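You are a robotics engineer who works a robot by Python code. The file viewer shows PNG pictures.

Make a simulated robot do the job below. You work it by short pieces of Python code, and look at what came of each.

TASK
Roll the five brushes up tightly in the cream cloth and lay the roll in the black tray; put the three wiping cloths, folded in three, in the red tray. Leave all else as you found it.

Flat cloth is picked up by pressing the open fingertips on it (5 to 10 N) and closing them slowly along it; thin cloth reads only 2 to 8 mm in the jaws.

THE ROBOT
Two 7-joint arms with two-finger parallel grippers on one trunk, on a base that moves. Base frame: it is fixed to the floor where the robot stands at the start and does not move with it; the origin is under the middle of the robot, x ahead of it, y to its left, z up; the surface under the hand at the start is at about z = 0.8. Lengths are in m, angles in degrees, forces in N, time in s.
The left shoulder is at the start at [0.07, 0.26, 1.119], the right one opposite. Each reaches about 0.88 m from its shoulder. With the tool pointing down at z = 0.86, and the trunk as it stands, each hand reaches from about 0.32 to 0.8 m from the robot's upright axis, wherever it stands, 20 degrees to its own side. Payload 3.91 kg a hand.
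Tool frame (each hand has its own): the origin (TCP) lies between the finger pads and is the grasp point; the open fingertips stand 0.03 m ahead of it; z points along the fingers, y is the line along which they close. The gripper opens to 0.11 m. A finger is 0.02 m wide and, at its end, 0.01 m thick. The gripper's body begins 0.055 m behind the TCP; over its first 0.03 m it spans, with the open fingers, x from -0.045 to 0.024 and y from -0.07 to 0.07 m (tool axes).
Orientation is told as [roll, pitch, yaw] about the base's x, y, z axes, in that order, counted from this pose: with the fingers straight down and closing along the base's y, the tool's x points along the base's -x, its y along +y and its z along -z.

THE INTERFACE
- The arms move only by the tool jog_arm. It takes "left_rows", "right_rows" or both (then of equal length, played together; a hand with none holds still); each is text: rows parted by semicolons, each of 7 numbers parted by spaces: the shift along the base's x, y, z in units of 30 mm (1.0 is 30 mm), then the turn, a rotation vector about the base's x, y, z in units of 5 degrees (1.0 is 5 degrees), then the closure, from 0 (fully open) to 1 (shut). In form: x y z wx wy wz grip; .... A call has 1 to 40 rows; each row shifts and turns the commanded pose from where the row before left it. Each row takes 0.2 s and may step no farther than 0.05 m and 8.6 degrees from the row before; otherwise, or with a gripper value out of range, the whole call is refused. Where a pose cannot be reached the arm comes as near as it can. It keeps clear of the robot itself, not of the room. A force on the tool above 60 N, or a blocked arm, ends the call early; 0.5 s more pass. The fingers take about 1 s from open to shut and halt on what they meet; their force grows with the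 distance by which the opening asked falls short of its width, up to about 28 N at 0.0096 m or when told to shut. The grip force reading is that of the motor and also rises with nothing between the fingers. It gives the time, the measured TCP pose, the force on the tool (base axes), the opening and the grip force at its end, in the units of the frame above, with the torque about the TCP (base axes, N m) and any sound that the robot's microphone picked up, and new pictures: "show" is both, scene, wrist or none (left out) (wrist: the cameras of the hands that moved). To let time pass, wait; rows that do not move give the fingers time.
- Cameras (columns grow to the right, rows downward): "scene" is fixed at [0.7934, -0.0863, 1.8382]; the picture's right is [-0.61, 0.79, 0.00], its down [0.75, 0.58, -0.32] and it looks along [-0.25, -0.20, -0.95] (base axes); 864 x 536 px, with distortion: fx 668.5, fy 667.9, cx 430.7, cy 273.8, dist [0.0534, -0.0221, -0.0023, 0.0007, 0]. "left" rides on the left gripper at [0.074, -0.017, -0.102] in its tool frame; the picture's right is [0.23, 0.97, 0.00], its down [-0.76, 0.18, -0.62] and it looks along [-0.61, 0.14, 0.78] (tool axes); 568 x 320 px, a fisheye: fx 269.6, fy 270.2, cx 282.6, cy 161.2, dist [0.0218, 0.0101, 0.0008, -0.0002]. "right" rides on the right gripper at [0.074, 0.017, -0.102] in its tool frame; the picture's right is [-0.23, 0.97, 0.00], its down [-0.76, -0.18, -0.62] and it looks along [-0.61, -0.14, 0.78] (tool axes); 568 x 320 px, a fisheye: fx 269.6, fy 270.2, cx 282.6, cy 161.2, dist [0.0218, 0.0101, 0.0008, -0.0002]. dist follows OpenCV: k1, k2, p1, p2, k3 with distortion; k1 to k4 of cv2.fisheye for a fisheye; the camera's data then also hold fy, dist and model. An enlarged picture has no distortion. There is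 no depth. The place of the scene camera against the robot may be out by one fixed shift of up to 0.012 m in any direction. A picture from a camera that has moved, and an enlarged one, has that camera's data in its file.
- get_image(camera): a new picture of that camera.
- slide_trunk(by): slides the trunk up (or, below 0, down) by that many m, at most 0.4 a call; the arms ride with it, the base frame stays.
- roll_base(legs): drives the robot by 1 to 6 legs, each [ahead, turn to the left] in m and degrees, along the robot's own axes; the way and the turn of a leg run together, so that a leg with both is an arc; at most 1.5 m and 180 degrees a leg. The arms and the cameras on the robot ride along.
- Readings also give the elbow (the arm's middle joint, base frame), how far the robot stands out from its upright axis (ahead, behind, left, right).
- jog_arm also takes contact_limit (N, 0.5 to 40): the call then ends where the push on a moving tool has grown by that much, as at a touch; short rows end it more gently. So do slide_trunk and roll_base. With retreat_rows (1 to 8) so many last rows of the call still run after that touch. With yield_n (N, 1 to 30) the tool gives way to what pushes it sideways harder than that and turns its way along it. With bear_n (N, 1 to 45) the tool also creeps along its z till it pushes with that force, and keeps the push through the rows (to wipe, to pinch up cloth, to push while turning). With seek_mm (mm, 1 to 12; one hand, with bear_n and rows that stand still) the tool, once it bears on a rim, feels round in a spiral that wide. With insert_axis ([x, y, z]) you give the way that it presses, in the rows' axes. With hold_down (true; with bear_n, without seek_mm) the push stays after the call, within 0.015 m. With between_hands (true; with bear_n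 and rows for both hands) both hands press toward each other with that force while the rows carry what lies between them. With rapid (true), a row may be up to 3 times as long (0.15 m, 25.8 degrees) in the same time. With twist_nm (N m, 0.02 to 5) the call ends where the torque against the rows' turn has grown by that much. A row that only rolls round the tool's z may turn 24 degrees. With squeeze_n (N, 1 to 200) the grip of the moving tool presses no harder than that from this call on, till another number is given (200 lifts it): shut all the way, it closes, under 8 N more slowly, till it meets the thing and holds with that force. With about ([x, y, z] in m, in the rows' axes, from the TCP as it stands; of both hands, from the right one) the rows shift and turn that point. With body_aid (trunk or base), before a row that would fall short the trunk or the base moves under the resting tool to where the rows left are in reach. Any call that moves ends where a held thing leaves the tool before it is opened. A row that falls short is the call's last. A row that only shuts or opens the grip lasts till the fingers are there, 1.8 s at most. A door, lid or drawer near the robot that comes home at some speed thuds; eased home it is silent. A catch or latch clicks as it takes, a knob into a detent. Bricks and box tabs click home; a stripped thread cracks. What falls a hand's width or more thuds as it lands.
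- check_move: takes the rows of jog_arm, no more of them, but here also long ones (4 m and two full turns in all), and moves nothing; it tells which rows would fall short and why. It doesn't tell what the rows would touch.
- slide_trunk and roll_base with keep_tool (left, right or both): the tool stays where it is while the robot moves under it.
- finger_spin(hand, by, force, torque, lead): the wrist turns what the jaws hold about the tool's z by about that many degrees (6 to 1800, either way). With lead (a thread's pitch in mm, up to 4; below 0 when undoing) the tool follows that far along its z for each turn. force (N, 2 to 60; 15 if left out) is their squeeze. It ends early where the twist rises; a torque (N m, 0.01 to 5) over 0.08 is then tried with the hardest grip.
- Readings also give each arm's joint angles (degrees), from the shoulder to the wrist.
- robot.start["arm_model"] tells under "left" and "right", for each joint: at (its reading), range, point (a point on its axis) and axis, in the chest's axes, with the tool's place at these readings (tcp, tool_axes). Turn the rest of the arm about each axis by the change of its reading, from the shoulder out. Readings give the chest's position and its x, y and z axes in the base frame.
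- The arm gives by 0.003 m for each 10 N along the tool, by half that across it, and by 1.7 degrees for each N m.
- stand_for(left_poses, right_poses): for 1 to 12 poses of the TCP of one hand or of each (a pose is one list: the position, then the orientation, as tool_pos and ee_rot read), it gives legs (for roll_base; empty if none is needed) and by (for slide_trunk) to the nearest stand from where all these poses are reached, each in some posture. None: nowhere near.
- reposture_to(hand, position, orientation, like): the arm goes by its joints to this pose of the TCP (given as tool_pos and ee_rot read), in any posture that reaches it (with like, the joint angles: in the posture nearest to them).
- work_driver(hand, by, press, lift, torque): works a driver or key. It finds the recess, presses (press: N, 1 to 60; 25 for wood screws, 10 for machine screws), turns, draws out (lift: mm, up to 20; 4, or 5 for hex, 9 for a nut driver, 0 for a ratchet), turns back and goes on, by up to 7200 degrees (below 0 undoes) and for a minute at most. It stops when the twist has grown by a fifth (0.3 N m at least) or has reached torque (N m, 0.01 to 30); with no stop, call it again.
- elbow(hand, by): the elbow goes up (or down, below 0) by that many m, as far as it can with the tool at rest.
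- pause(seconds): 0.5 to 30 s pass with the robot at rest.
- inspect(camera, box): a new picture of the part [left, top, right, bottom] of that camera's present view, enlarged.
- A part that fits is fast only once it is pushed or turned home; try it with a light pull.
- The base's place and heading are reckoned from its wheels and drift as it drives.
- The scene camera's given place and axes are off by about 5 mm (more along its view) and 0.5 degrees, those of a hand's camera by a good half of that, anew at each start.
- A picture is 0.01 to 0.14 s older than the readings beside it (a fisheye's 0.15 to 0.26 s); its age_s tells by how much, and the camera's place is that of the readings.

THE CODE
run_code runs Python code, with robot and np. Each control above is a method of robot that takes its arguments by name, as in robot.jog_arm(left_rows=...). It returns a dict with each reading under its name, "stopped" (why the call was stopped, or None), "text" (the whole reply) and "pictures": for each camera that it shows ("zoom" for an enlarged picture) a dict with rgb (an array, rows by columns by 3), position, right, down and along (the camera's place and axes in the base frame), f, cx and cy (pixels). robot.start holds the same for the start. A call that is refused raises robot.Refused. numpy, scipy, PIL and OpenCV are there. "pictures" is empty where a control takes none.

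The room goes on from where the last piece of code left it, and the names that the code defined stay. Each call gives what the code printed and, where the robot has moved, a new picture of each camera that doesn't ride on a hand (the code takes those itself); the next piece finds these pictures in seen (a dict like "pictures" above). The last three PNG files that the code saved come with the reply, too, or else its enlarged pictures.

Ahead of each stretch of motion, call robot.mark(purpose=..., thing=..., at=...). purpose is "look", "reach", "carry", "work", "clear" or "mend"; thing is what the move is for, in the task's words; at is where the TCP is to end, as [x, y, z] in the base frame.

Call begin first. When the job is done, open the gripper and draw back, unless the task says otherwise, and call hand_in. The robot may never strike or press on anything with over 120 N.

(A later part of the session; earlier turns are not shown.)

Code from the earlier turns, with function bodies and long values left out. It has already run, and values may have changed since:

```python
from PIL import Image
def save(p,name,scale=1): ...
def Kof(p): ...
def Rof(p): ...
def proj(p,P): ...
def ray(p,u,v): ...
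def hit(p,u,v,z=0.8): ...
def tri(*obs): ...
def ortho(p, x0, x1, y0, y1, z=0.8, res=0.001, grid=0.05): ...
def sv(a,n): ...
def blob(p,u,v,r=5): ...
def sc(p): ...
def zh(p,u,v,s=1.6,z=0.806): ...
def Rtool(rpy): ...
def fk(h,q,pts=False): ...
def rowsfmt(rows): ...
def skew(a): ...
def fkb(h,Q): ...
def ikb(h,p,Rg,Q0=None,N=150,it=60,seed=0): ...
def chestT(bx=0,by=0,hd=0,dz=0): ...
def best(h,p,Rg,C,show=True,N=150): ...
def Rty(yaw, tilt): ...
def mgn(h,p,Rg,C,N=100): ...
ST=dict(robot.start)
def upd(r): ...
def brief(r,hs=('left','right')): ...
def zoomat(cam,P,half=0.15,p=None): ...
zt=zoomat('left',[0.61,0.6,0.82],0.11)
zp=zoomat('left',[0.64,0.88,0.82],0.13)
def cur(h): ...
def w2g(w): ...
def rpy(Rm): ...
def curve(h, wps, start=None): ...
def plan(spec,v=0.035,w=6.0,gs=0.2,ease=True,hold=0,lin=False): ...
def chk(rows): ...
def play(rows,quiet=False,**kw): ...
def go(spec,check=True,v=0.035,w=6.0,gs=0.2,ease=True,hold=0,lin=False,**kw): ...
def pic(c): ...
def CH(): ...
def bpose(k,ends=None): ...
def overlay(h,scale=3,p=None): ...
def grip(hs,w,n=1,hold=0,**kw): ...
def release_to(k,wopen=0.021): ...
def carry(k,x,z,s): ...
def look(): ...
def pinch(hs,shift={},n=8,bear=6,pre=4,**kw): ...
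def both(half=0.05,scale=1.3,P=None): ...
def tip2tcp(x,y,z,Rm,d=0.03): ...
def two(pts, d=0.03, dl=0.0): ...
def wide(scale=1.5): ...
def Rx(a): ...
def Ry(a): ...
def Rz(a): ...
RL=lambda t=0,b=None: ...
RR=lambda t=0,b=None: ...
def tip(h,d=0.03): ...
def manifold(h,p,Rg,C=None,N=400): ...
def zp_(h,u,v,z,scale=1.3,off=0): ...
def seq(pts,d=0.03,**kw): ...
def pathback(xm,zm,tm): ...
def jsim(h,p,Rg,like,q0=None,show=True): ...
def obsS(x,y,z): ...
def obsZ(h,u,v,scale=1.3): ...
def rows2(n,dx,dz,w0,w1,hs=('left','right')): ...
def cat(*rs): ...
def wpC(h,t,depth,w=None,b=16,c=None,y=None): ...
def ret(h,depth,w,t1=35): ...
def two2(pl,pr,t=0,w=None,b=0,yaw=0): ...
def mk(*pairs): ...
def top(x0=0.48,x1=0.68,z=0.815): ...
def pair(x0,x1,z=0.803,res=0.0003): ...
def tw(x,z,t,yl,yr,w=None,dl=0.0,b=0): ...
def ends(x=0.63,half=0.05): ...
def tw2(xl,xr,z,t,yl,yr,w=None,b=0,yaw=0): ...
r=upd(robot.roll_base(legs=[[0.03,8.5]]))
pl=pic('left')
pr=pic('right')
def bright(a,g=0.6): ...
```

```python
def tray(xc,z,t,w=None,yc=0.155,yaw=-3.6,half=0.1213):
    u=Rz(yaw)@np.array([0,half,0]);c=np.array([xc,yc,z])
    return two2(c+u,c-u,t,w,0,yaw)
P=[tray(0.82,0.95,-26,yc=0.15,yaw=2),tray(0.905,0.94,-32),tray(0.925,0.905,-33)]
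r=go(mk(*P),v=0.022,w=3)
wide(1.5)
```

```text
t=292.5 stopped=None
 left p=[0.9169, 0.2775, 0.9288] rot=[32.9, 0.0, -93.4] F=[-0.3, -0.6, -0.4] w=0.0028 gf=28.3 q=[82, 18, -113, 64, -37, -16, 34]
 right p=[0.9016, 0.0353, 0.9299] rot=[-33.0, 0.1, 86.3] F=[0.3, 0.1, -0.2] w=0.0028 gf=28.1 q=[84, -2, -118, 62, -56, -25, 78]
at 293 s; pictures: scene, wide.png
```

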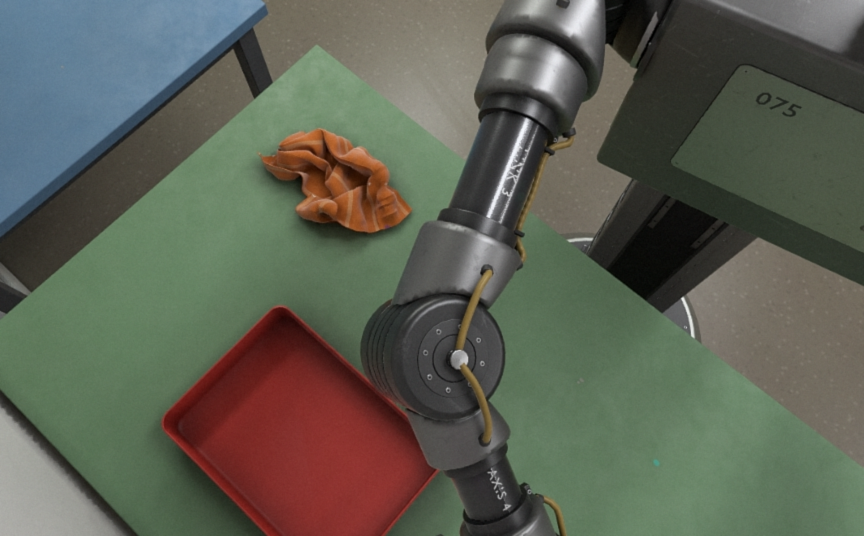

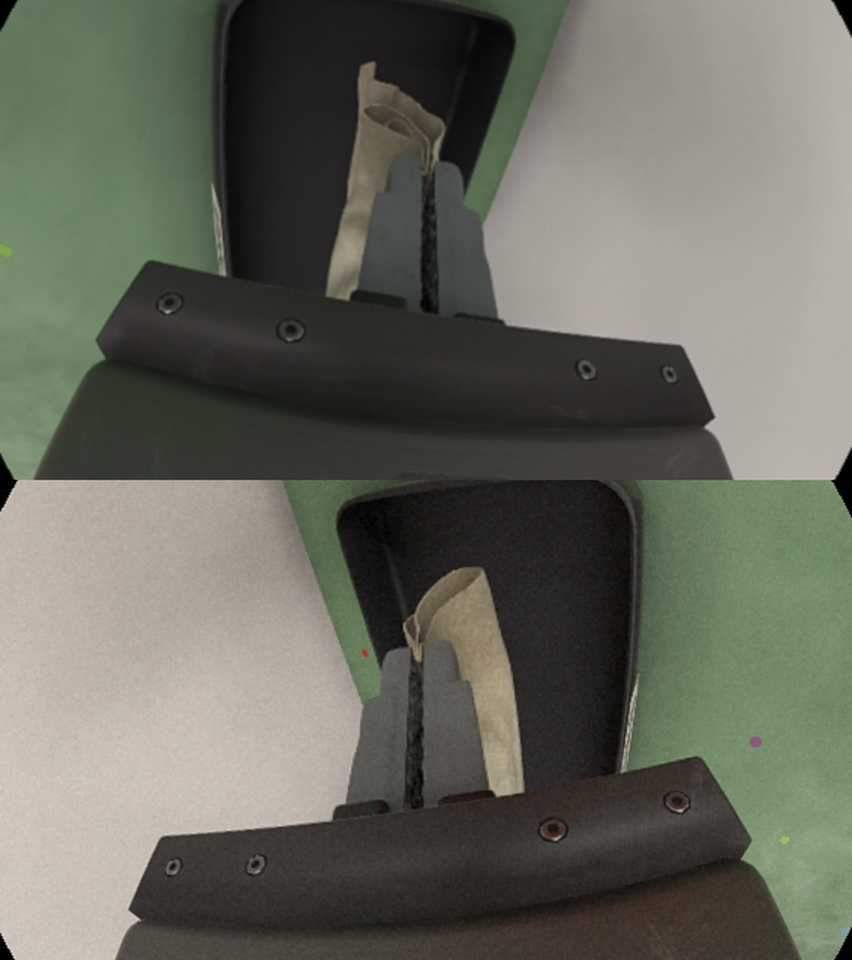

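```python
P=[tray(0.935,0.888,-34),tray(0.955,0.871,-36),tray(0.968,0.857,-37)]
r=go(mk(*P),v=0.010,w=3)
both(0.07)
```

```text
t=295.8 stopped=None
 left p=[0.9571, 0.2777, 0.8814] rot=[36.9, 0.0, -93.7] F=[-0.3, -0.4, -0.2] w=0.0028 gf=27.5 q=[75, 10, -114, 44, -28, -9, 26]
 right p=[0.9429, 0.0355, 0.8807] rot=[-37.0, -0.1, 86.5] F=[0.3, 0.0, 0.0] w=0.0031 gf=27.5 q=[77, -7, -123, 43, -45, -22, 68]
at 296 s; pictures: scene, both.png
```

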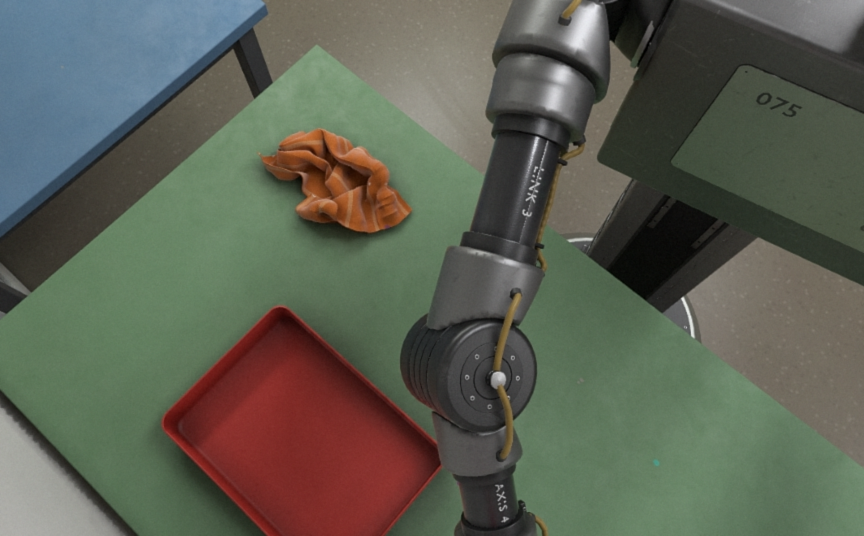

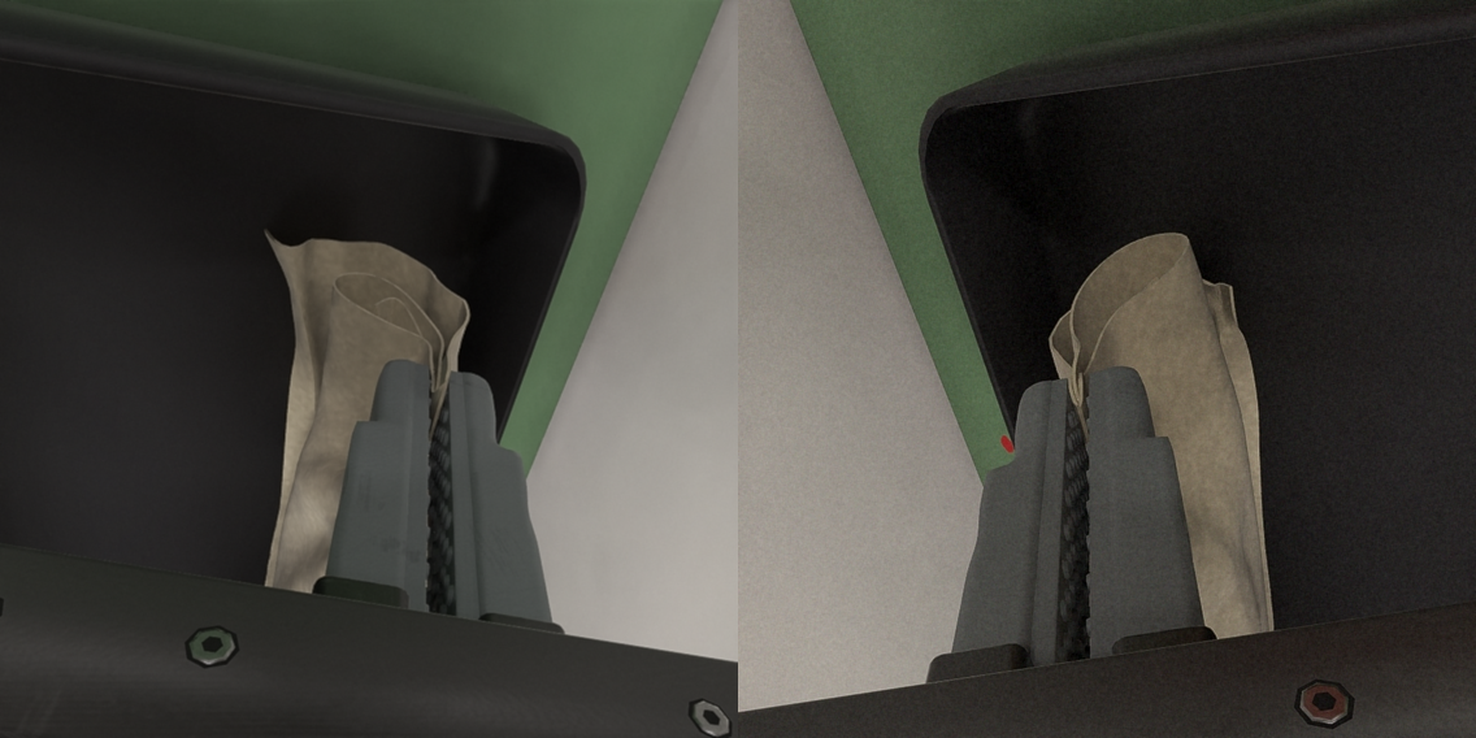

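```python
robot.mark(purpose='work',thing='roll of brushes, roll it onto its hem',at=[0.905,0.276,0.857])
P=[tray(0.949,0.853,-37),tray(0.930,0.844,-36),tray(0.917,0.833,-35)]
r=go(mk(*P),v=0.008,w=3)
both(0.07)
```

```text
t=298.1 stopped=None
 left p=[0.9078, 0.2769, 0.8579] rot=[35.3, -0.1, -93.6] F=[-0.2, -0.3, 0.1] w=0.0028 gf=27.3 q=[74, 16, -115, 58, -27, -18, 30]
 right p=[0.8921, 0.0341, 0.8584] rot=[-35.1, 0.1, 86.5] F=[0.2, 0.4, 0.2] w=0.0028 gf=28.1 q=[77, -4, -123, 56, -48, -29, 76]
at 298 s; pictures: scene, both.png
```

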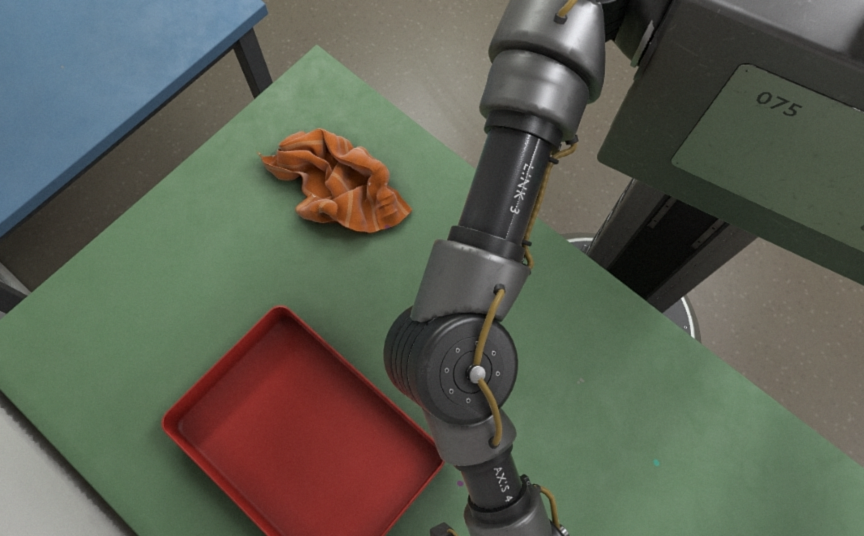

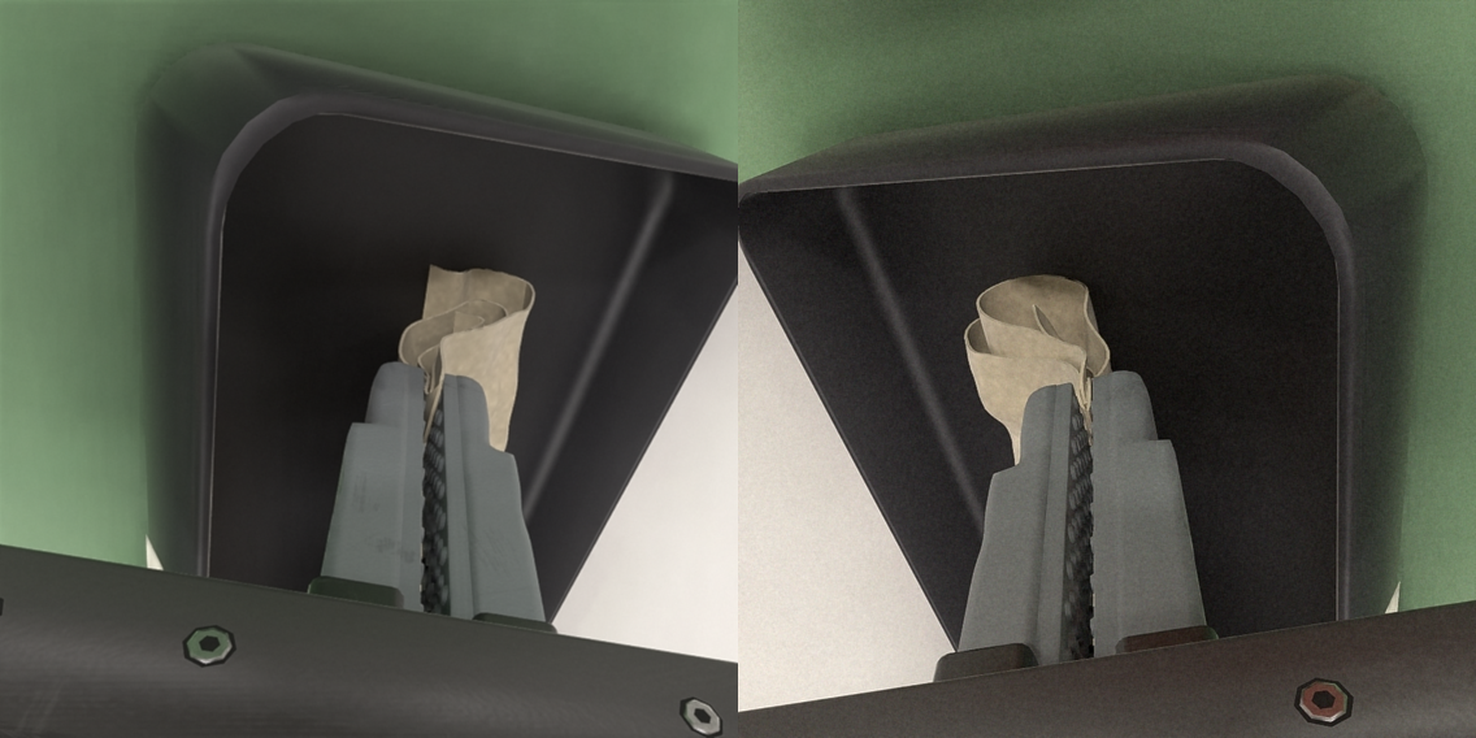

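```python
robot.mark(purpose='clear',thing='roll of brushes in the black tray',at=[0.87,0.28,0.96])
r=play(cat(rows2(1,-0.002,0.001,0.018,0.018),rows2(3,0,0,0.018,0.018)),quiet=True)
P=[tray(0.903,0.856,-34,0.02),tray(0.890,0.92,-28,0.026)]
r=go(mk(*P),v=0.016,w=3)
wide(1.5)
pl=pic('left');pr=pic('right')
sv(np.vstack([bright(ortho(pl,0.86,1.03,-0.03,0.35,z=0.822,res=0.0004,grid=0.02),0.8),bright(ortho(pr,0.86,1.03,-0.03,0.35,z=0.822,res=0.0004,grid=0.02),0.8)]),'o.png')
```

```text
t=301.5 stopped=None
 left p=[0.884, 0.2773, 0.9467] rot=[28.0, 0.0, -93.6] F=[-0.3, -0.3, -0.1] w=0.0248 gf=0.1 q=[86, 20, -112, 72, -45, -15, 39]
 right p=[0.8684, 0.0349, 0.946] rot=[-28.3, 0.0, 86.3] F=[0.3, 0.0, 0.1] w=0.0248 gf=0.1 q=[87, 0, -115, 70, -63, -23, 84]
at 302 s; pictures: scene, wide.png, o.png
```

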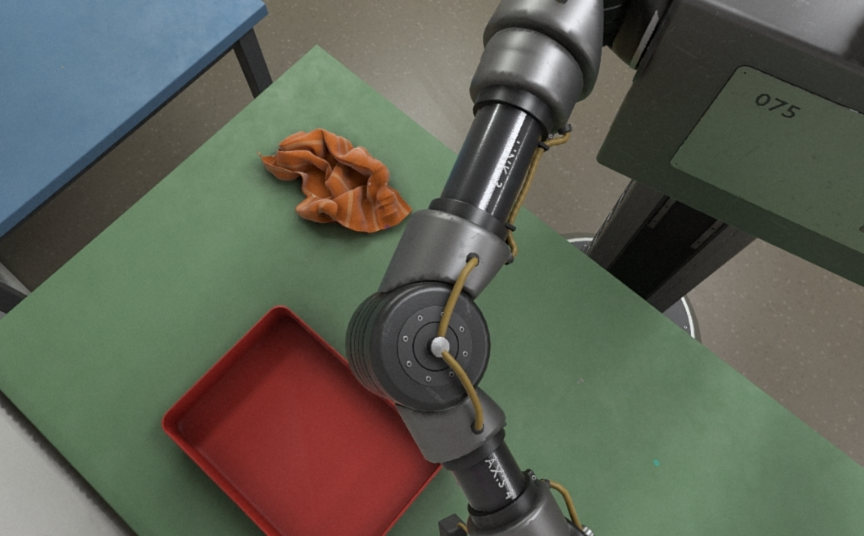

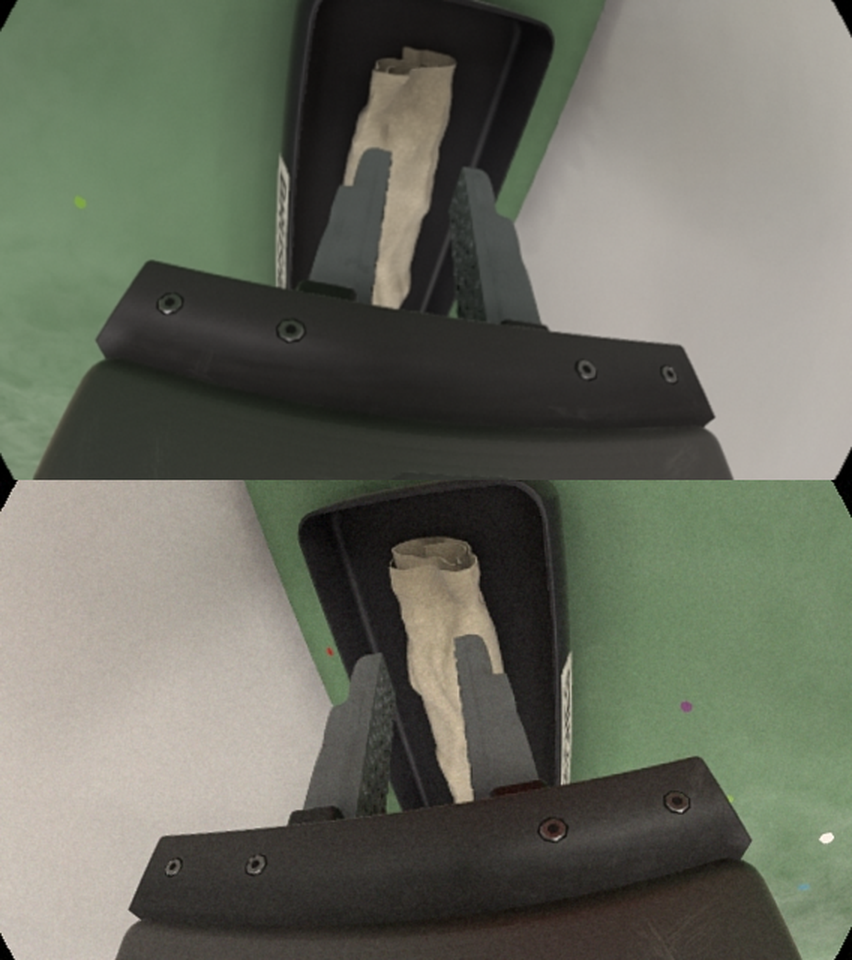

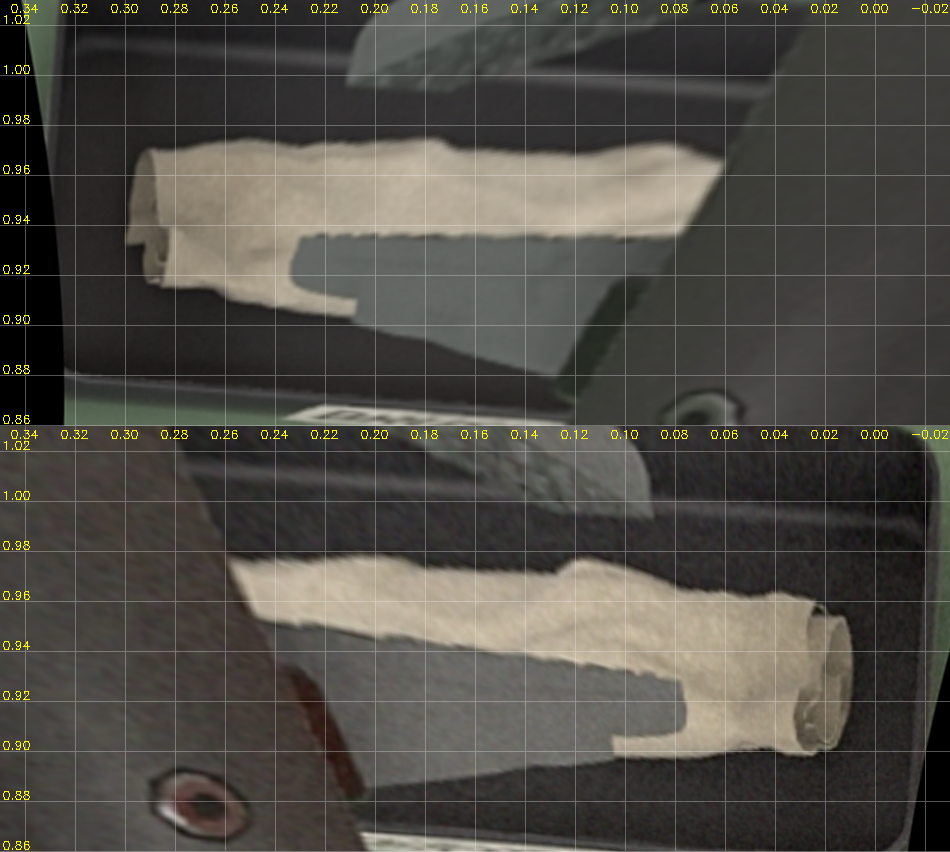

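```python
zo=zoomat('scene',[0.48,-0.53,0.82],0.11); Image.fromarray(bright(zo['rgb'],0.8)).resize((1296,804),Image.LANCZOS).save('zs.png')
a=zoomat('left',[0.943,0.28,0.82],0.045)['rgb'];b=zoomat('right',[0.93,0.03,0.82],0.045)['rgb']
Image.fromarray(np.hstack([a,b])).save('z.png')
```

```text
at 302 s; pictures: zs.png, z.png
```

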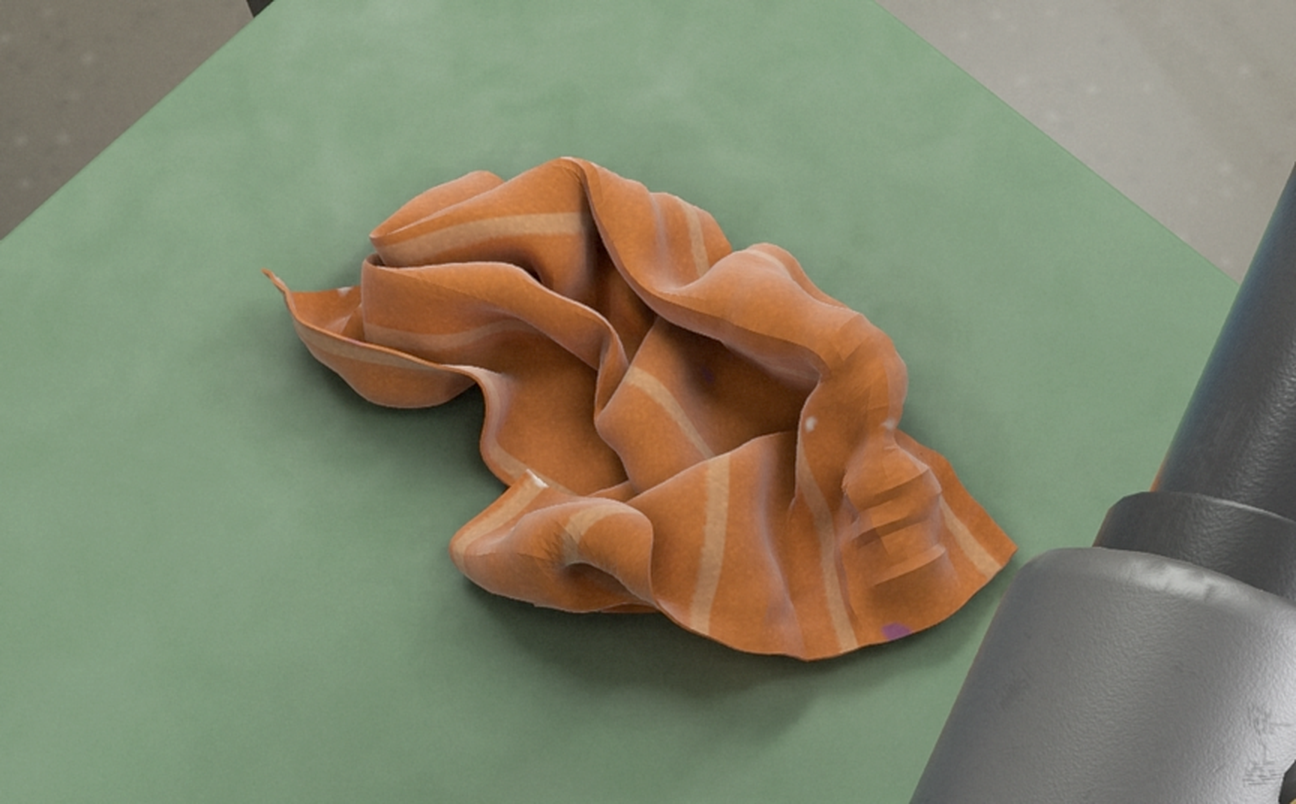

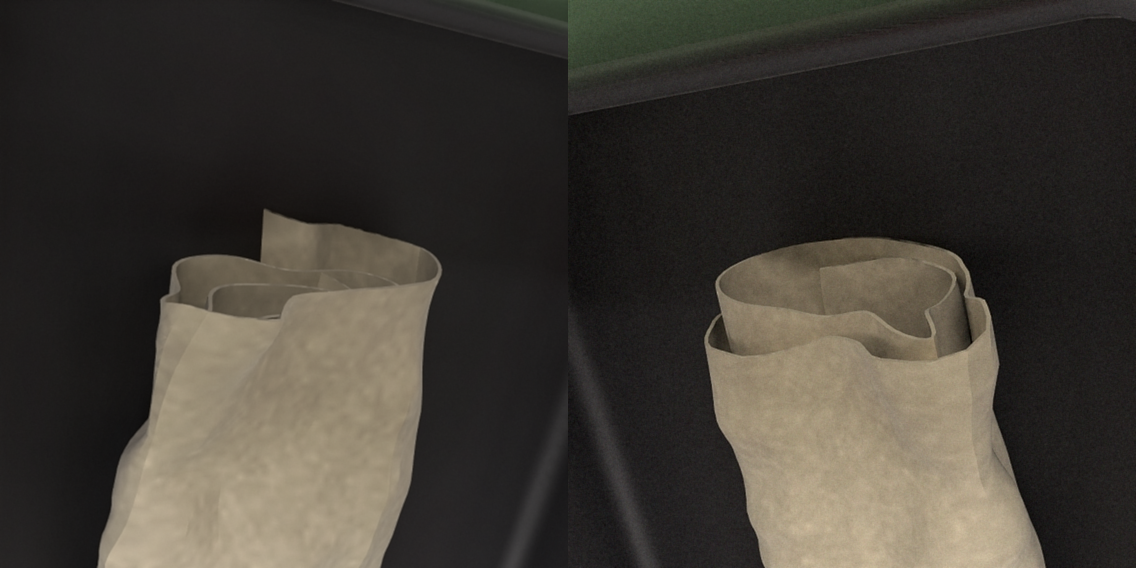

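```python
Image.fromarray(bright(zt['rgb'],0.75)).resize((int(zt['rgb'].shape[1]*1.6),int(zt['rgb'].shape[0]*1.6)),Image.LANCZOS).save('zt.png')
Image.fromarray(bright(zp['rgb'],0.75)).resize((int(zp['rgb'].shape[1]*1.6),int(zp['rgb'].shape[0]*1.6)),Image.LANCZOS).save('zp.png')
print(zt['position'],zt['along'],zp['position'])
for nm,u,v,z in[('A',1015,547,0.803),('s2',845,648,0.805),('s3',703,632,0.81),('B',530,472,0.835),('C',265,270,0.84)]:
    print(nm,hit(zo,u/1.5,v/1.5,z).round(3))
sv(bright(ortho(pic('left'),0.35,1.05,0.35,1.2,z=0.81,res=0.001,grid=0.1),0.8),'o.png')
```

```text
[ 0.5782 -0.0333  1.3573] [ 0.6056  0.1419 -0.783 ] [ 0.5782 -0.0333  1.3573]
A [ 0.436 -0.389  0.803]
s2 [ 0.501 -0.41   0.805]
s3 [ 0.528 -0.451  0.81 ]
B [ 0.525 -0.526  0.835]
C [ 0.525 -0.646  0.84 ]
at 302 s; pictures: zt.png, zp.png, o.png
```

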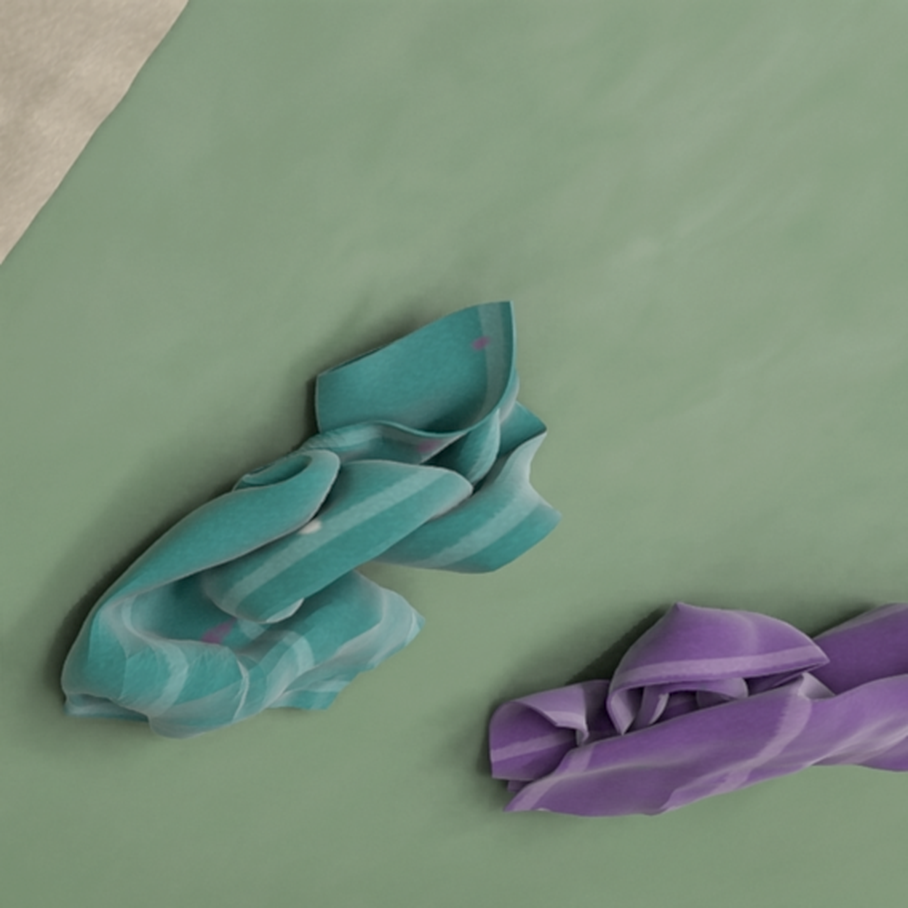

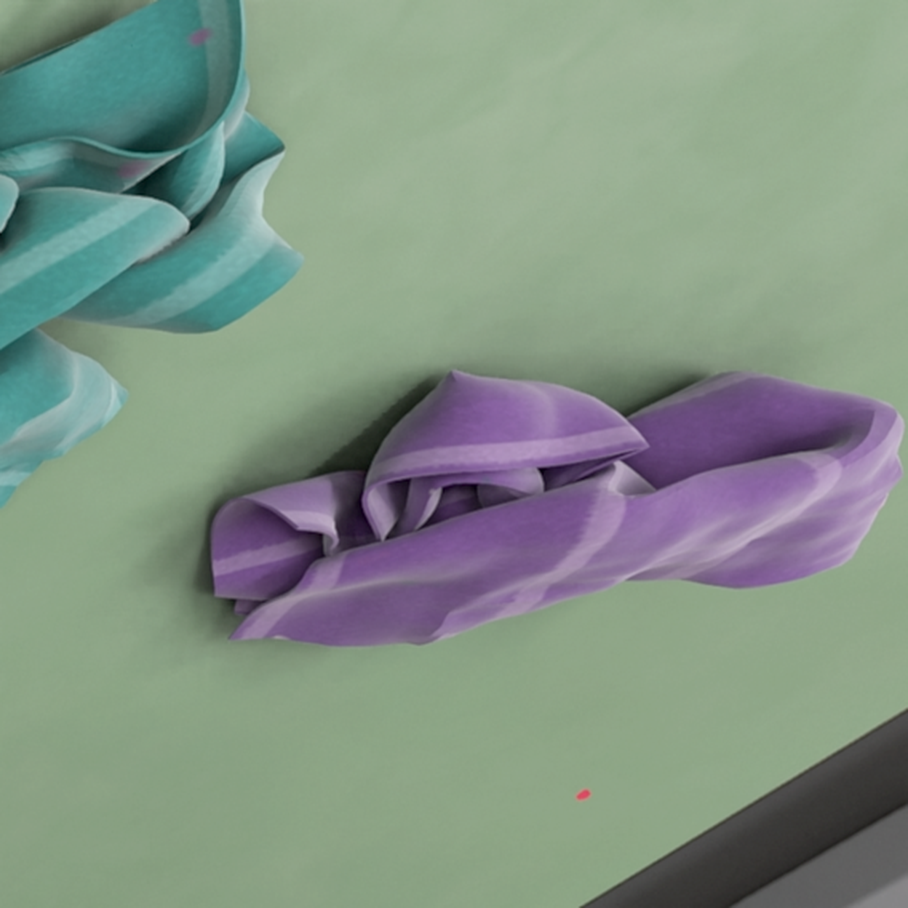

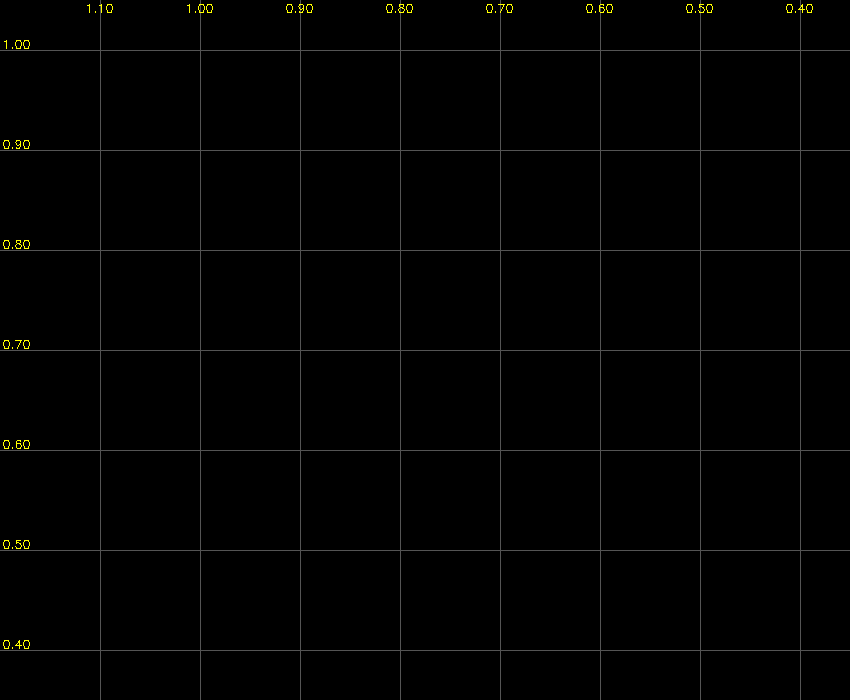

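```python
from scipy.optimize import least_squares
s=sc(pic('scene'))
def body(P,bx,by,hd): return np.array([bx,by,0])+Rz(hd)@np.array(P)
f=lambda P:np.r_[proj(s,[body(P,0.192,-0.0032,-0.2)])[0]-[607,120],proj(s,[body(P,0.2195,0.0008,8.3)])[0]-[598,159]]
o=least_squares(f,[0.1,-0.15,1.2]);print('chest corner',o.x.round(3),o.fun.round(1))
def redp(xc,z,t,half=0.13,yc=-0.275,yaw=-3.3):
    u=Rz(yaw)@np.array([0,half,0]);c=np.array([xc,yc,z]);return two2(c+u,c-u,t,None,0,yaw)
for hd,dz in[(-12,0.2),(-18,0.2),(-12,0.1),(-17,0.1),(-22,0.1),(-17,0.05)]:
    C=chestT(0.22,0,hd,dz);print('--',hd,dz)
    for nm,(a,b) in[('far low -20',redp(0.925,0.83,-20)),('far low -30',redp(0.925,0.83,-30)),('far hi',redp(0.84,1.12,-25)),('near low',redp(0.745,0.83,0))]:
        print(nm,[(lambda q:q[:2] if q else None)(best(h,p[0],p[1],C,N=80)) for h,p in(('left',a),('right',b))])
    print('roll',best('left',tip2tcp(0.94,0.155,0.81,RL(-4,0)),RL(-4,0),C,N=80))
```

```text
chest corner [ 0.103 -0.164  1.12 ] [-0.1  0.1  0.1 -0.1]
-- -12 0.2
far low -20 [None, (24, [54, 1, 1, 27, -6, -60, -94])]
far low -30 [(10, [57, -13, -55, 25, -21, -53, -12]), (36, [71, 16, -105, 38, -34, -5, 17])]
far hi [(14, [113, -9, -117, 73, -68, 5, 91]), (24, [111, 33, -115, 87, -60, 0, 47])]
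near low [(9, [71, -14, -99, 39, -73, -8, 62]), (26, [81, 25, -117, 66, -58, 4, 36])]
roll (33, [49, 10, -5, 36, -44, -77, -38], [0.65, 0.24, 1.1])
-- -18 0.2
far low -20 [(16, [57, -7, -40, 27, -30, -60, -14]), None]
far low -30 [(22, [56, -1, -60, 41, -35, -57, 8]), (21, [54, -2, -10, 24, -14, -46, -83])]
far hi [(15, [114, -1, -117, 82, -69, 2, 97]), (25, [113, 22, -122, 81, -52, 7, 48])]
near low [(18, [79, -5, -118, 60, -61, 4, 83]), (22, [78, 15, -113, 53, -62, 6, 28])]
roll (31, [42, 14, 6, 46, -53, -83, -33], [0.65, 0.23, 1.07])
-- -12 0.1
far low -20 [(10, [64, -13, -34, 30, -39, -71, -11]), (32, [60, 9, -13, 36, -52, -66, -44])]
far low -30 [(16, [60, -7, -49, 44, -44, -68, 5]), (35, [50, 12, -13, 55, -49, -63, -43])]
far hi [(13, [123, -10, -116, 69, -71, 17, 87]), (22, [126, 28, -125, 85, -58, 14, 49])]
near low [(13, [88, -10, -110, 61, -71, 8, 81]), (18, [98, 26, -129, 80, -56, 13, 47])]
roll (24, [89, 18, -122, 51, -60, 16, 50], [0.72, 0.26, 1.19])
-- -17 0.1
far low -20 [(18, [65, -5, -40, 35, -59, -66, 12]), (24, [63, 1, -12, 28, -36, -66, -62])]
far low -30 [(23, [61, 0, -50, 51, -58, -67, 21]), (36, [80, 13, -99, 44, -46, -8, 16])]
far hi [(12, [124, -3, -116, 76, -72, 14, 92]), (20, [120, 22, -115, 76, -64, 13, 43])]
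near low [(18, [95, -5, -123, 73, -59, 14, 95]), (20, [96, 18, -127, 72, -58, 15, 43])]
roll (16, [93, -7, 131, 64, 51, 17, 134], [0.72, 0.09, 1.22])
-- -22 0.1
far low -20 [(23, [89, 0, -121, 50, -59, -1, 74]), None]
far low -30 [(27, [53, 4, -36, 61, -57, -79, 14]), (24, [67, 1, -41, 26, -45, -40, -37])]
far hi [(11, [135, -3, -136, 88, -52, 22, 105]), (21, [118, 14, -114, 68, -63, 16, 40])]
near low [(24, [96, 2, -123, 81, -59, 10, 99]), (23, [93, 10, -123, 63, -61, 17, 37])]
roll (18, [93, -5, 127, 71, 53, 12, 132], [0.73, 0.07, 1.22])
-- -17 0.05
far low -20 [(17, [66, -6, -28, 39, -66, -78, 12]), (26, [68, 3, -15, 28, -50, -67, -47])]
far low -30 [(20, [90, -3, -112, 55, -63, -16, 74]), (35, [89, 14, -112, 52, -45, -1, 29])]
far hi [(12, [137, -9, -135, 78, -53, 32, 99]), (21, [126, 20, -120, 73, -63, 22, 43])]
near low [(19, [100, -4, -119, 77, -63, 16, 96]), (16, [103, 18, -131, 77, -56, 20, 47])]
roll (17, [94, 30, -116, 64, -67, 10, 53], [0.74, 0.29, 1.18])
at 302 s; pictures: none, as the robot has not moved
```

```python
robot.mark(purpose='clear',thing='roll of brushes in the black tray',at=[0.76,0.30,1.08])
Rl=Rz(8)@RL(-22,0);Rr=Rz(8)@RR(-22,0)
r=go({'left':[([0.76,0.30,1.08],Rl,0.04)],'right':[([0.78,0.0,1.08],Rr,0.04)]},v=0.035,w=4)
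a=zoomat('left',[0.94,0.155,0.82],0.13);b=zoomat('right',[0.94,0.155,0.82],0.13)
Image.fromarray(np.hstack([a['rgb'],b['rgb']])).save('z.png')
sv(np.vstack([bright(ortho(a,0.86,1.03,-0.03,0.35,z=0.822,res=0.0004,grid=0.02),0.8),bright(ortho(b,0.86,1.03,-0.03,0.35,z=0.822,res=0.0004,grid=0.02),0.8)]),'o.png')
```

```text
t=303.6 stopped=None
 left p=[0.7597, 0.3003, 1.08] rot=[22.3, 0.0, -82.3] F=[0.0, -0.3, -0.1] w=0.0406 gf=0.0 q=[103, 32, -108, 108, -70, -15, 75]
 right p=[0.7801, 0.0002, 1.0805] rot=[-21.5, 0.0, 97.9] F=[0.1, -0.4, 0.0] w=0.0387 gf=0.0 q=[106, 10, -110, 105, -71, -11, 94]
at 304 s; pictures: scene, z.png, o.png
```

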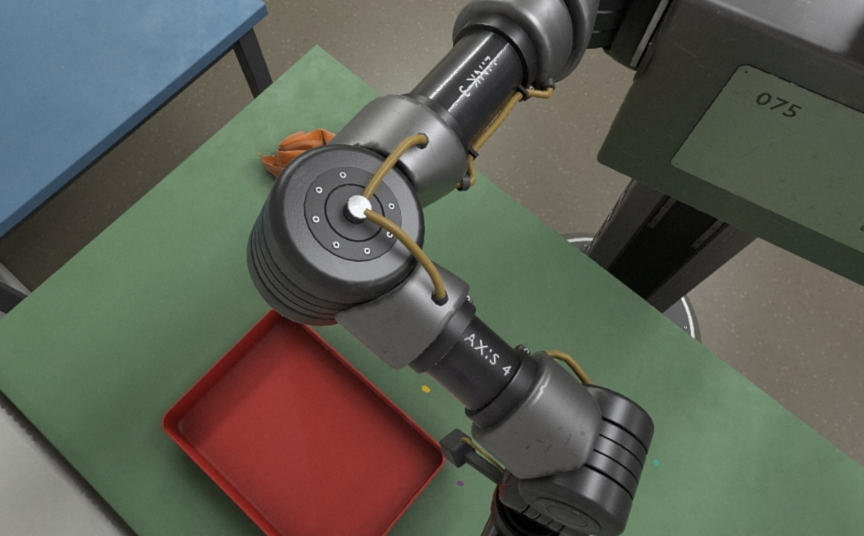

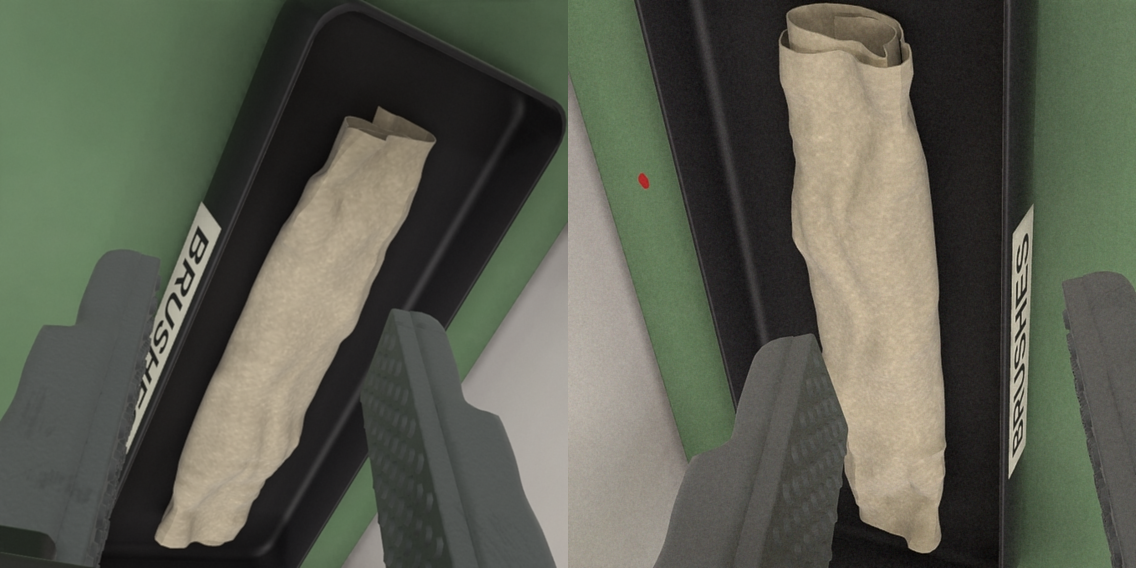

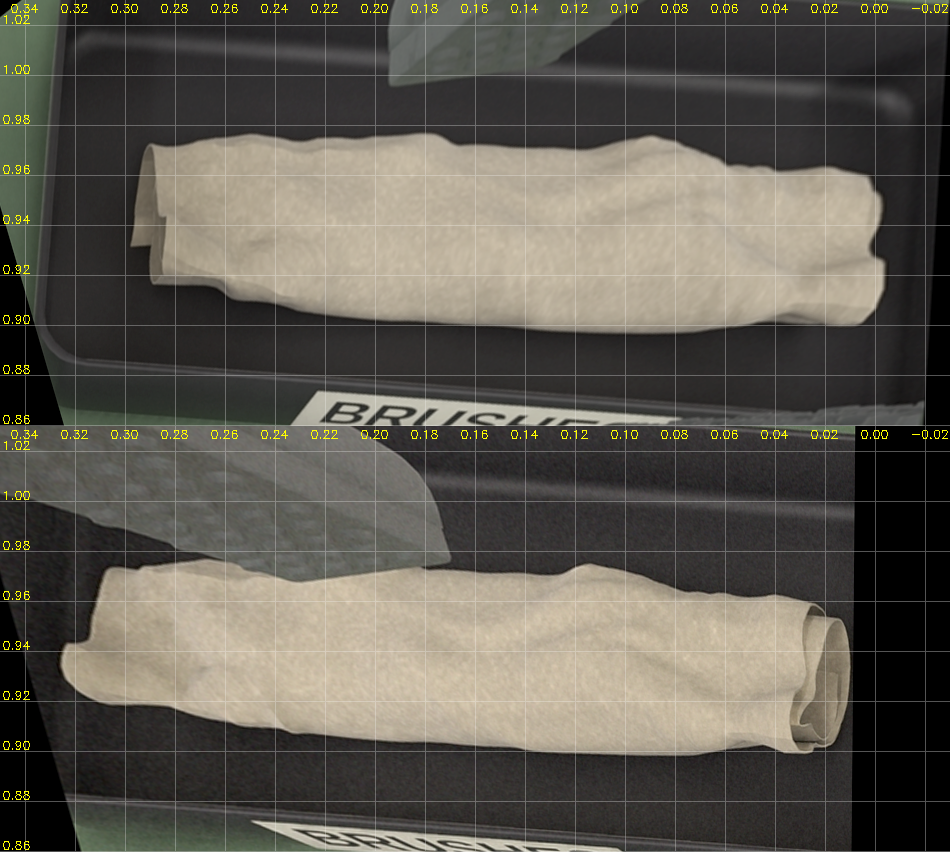

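```python
robot.mark(purpose='reach',thing='orange wiping cloth',at=[0.53,-0.53,0.93])
r=upd(robot.roll_base(legs=[[0.0,-25.3]])); brief(r,['left','right']); print(ST['robot x, y, heading'])
r=upd(robot.slide_trunk(by=-0.1)); brief(r,['left','right']); print(ST['chest position'])
wide(1.5)
zo2=zoomat('scene',[0.48,-0.53,0.82],0.11)
```

```text
t=305.8 stopped=None
 left p=[0.8361, 0.0388, 1.0802] rot=[22.2, 0.1, -107.8] F=[-0.1, -0.1, 0.0] w=0.0406 gf=0.1 q=[103, 32, -108, 108, -70, -15, 75]
 right p=[0.7254, -0.2409, 1.0796] rot=[-21.5, 0.0, 72.4] F=[0.0, -0.2, 0.1] w=0.0387 gf=0.0 q=[105, 10, -110, 105, -71, -11, 94]
[0.2236, 0.0022, -17.1]
t=307.6 stopped=None
 left p=[0.8355, 0.0394, 0.9812] rot=[22.3, 0.0, -107.8] F=[-0.1, -0.2, 0.2] w=0.0406 gf=0.0 q=[103, 32, -108, 108, -71, -15, 75]
 right p=[0.7254, -0.2402, 0.9803] rot=[-21.5, 0.0, 72.4] F=[0.0, -0.4, 0.1] w=0.0387 gf=0.1 q=[105, 10, -110, 104, -71, -11, 94]
[0.2212, 0.0019, 1.2182]
at 308 s; pictures: scene, wide.png
```

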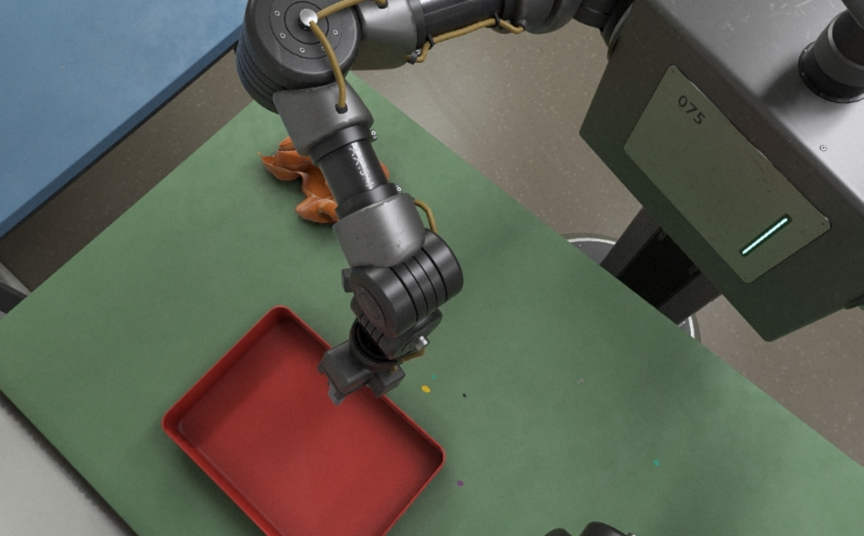

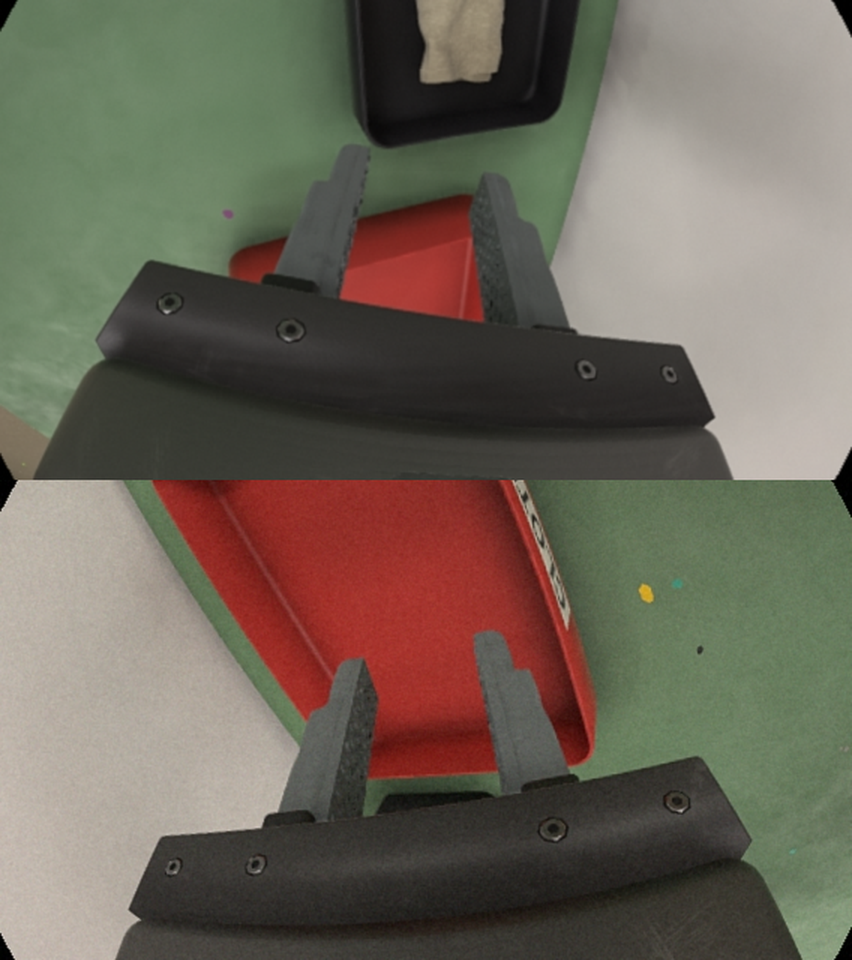

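```python
s=sc(pic('scene'));pr=pic('right');pl=pic('left')
def blob(p,u,v,r=6):
    a=p['rgb'][int(v)-r:int(v)+r+1,int(u)-r:int(u)+r+1].astype(float);bg=np.median(a.reshape(-1,3),axis=0);w=np.linalg.norm(a-bg,axis=2);w=np.clip(w-0.4*w.max(),0,None)
    yy,xx=np.mgrid[-r:r+1,-r:r+1];return int(u)+(w*xx).sum()/w.sum(),int(v)+(w*yy).sum()/w.sum()
print('yellow',hit(s,*blob(s,426,389)).round(4),hit(pr,*blob(pr,646/1.5,593/1.5-320,10)).round(4))
print('purple',hit(s,*blob(s,460,483)).round(4),hit(pl,*blob(pl,228/1.5,213/1.5,7)).round(4))
def Rv(yaw,t=0,az=0):
    # vertical hand with yaw, body leaning by t degrees toward azimuth az
    return Rz(az)@Ry(t)@Rz(-az)@Rtool([0,0,yaw])
C=CH()
for yaw in(0,20,40,60,90):
    print(yaw,best('right',np.array([0.443,-0.3975,0.832]),Rv(yaw),C,N=80))
spec={'right':[([0.58,-0.33,0.97],Rv(58,-8),0.036),([0.443,-0.3975,0.875],Rv(42),0.032)],'left':[([0.70,0.09,1.0],Rv(-100,-10),0.036),([0.58,0.12,1.02],Rv(-95),0.032)]}
print(chk(plan(spec)))
```

```text
yellow [ 0.6507 -0.1737  0.8   ] [ 0.6577 -0.1786  0.8   ]
purple [ 0.729  -0.0482  0.8   ] [ 0.735 -0.059  0.8  ]
0 (9, [91, 48, -127, 135, -62, -24, 153], [0.39, -0.6, 1.21])
20 (9, [93, 48, -129, 135, -60, -24, 133], [0.39, -0.6, 1.21])
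40 (10, [95, 46, -133, 134, -57, -24, 113], [0.4, -0.6, 1.22])
60 (10, [97, 45, -137, 134, -54, -24, 92], [0.41, -0.59, 1.23])
90 (8, [79, 52, -107, 135, -76, -23, 63], [0.36, -0.61, 1.16])
left hand would fall short: row 9, 10, 11, 12 (row 9: joint 3, 4 at its end (1 is at the shoulder); short by 0.01 m and 1.0 degrees; the last pose is in reach with the trunk moved by 0.15 m; with body_aid the robot looks for a place from which the rows are in reach)
at 308 s; pictures: scene
```

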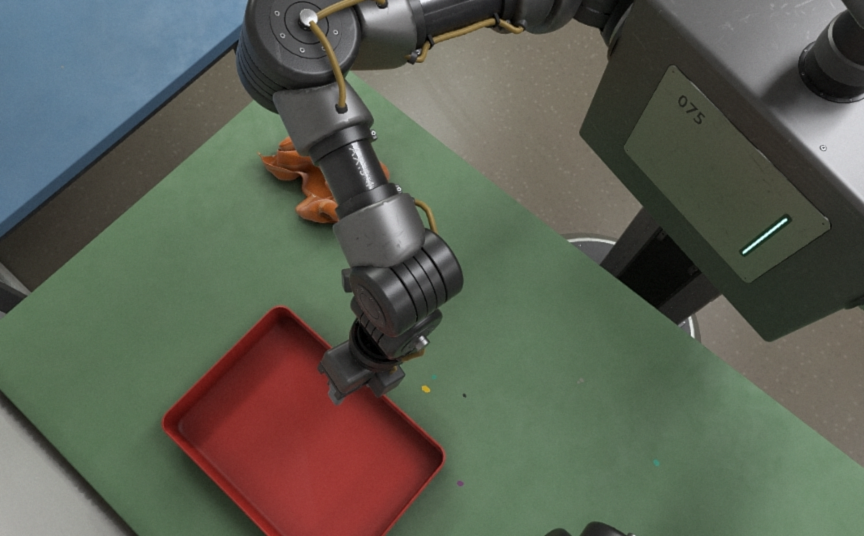

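```python
robot.mark(purpose='reach',thing='orange wiping cloth, corner',at=[0.443,-0.3975,0.832])
r=go({'right':[([0.58,-0.33,0.965],Rv(58,-8),0.036),([0.443,-0.3975,0.878],Rv(42),0.032)]})
def view(h,c,half=0.1,z=0.803,res=0.0003,name='o.png',g=0.8):
    p=pic(h);sv(bright(ortho(p,c[0]-half,c[0]+half,c[1]-half,c[1]+half,z=z,res=res,grid=0.02),g),name);return p
view('right',[0.46,-0.43]); save(pic('right'),'w.png',2)
```

```text
t=310.4 stopped=None
 right p=[0.4421, -0.3979, 0.8773] rot=[-0.2, -0.2, 41.9] F=[0.4, 0.1, 0.2] w=0.0329 gf=0.0 q=[97, 50, -124, 141, -68, -18, 117]
at 310 s; pictures: scene, o.png, w.png
```

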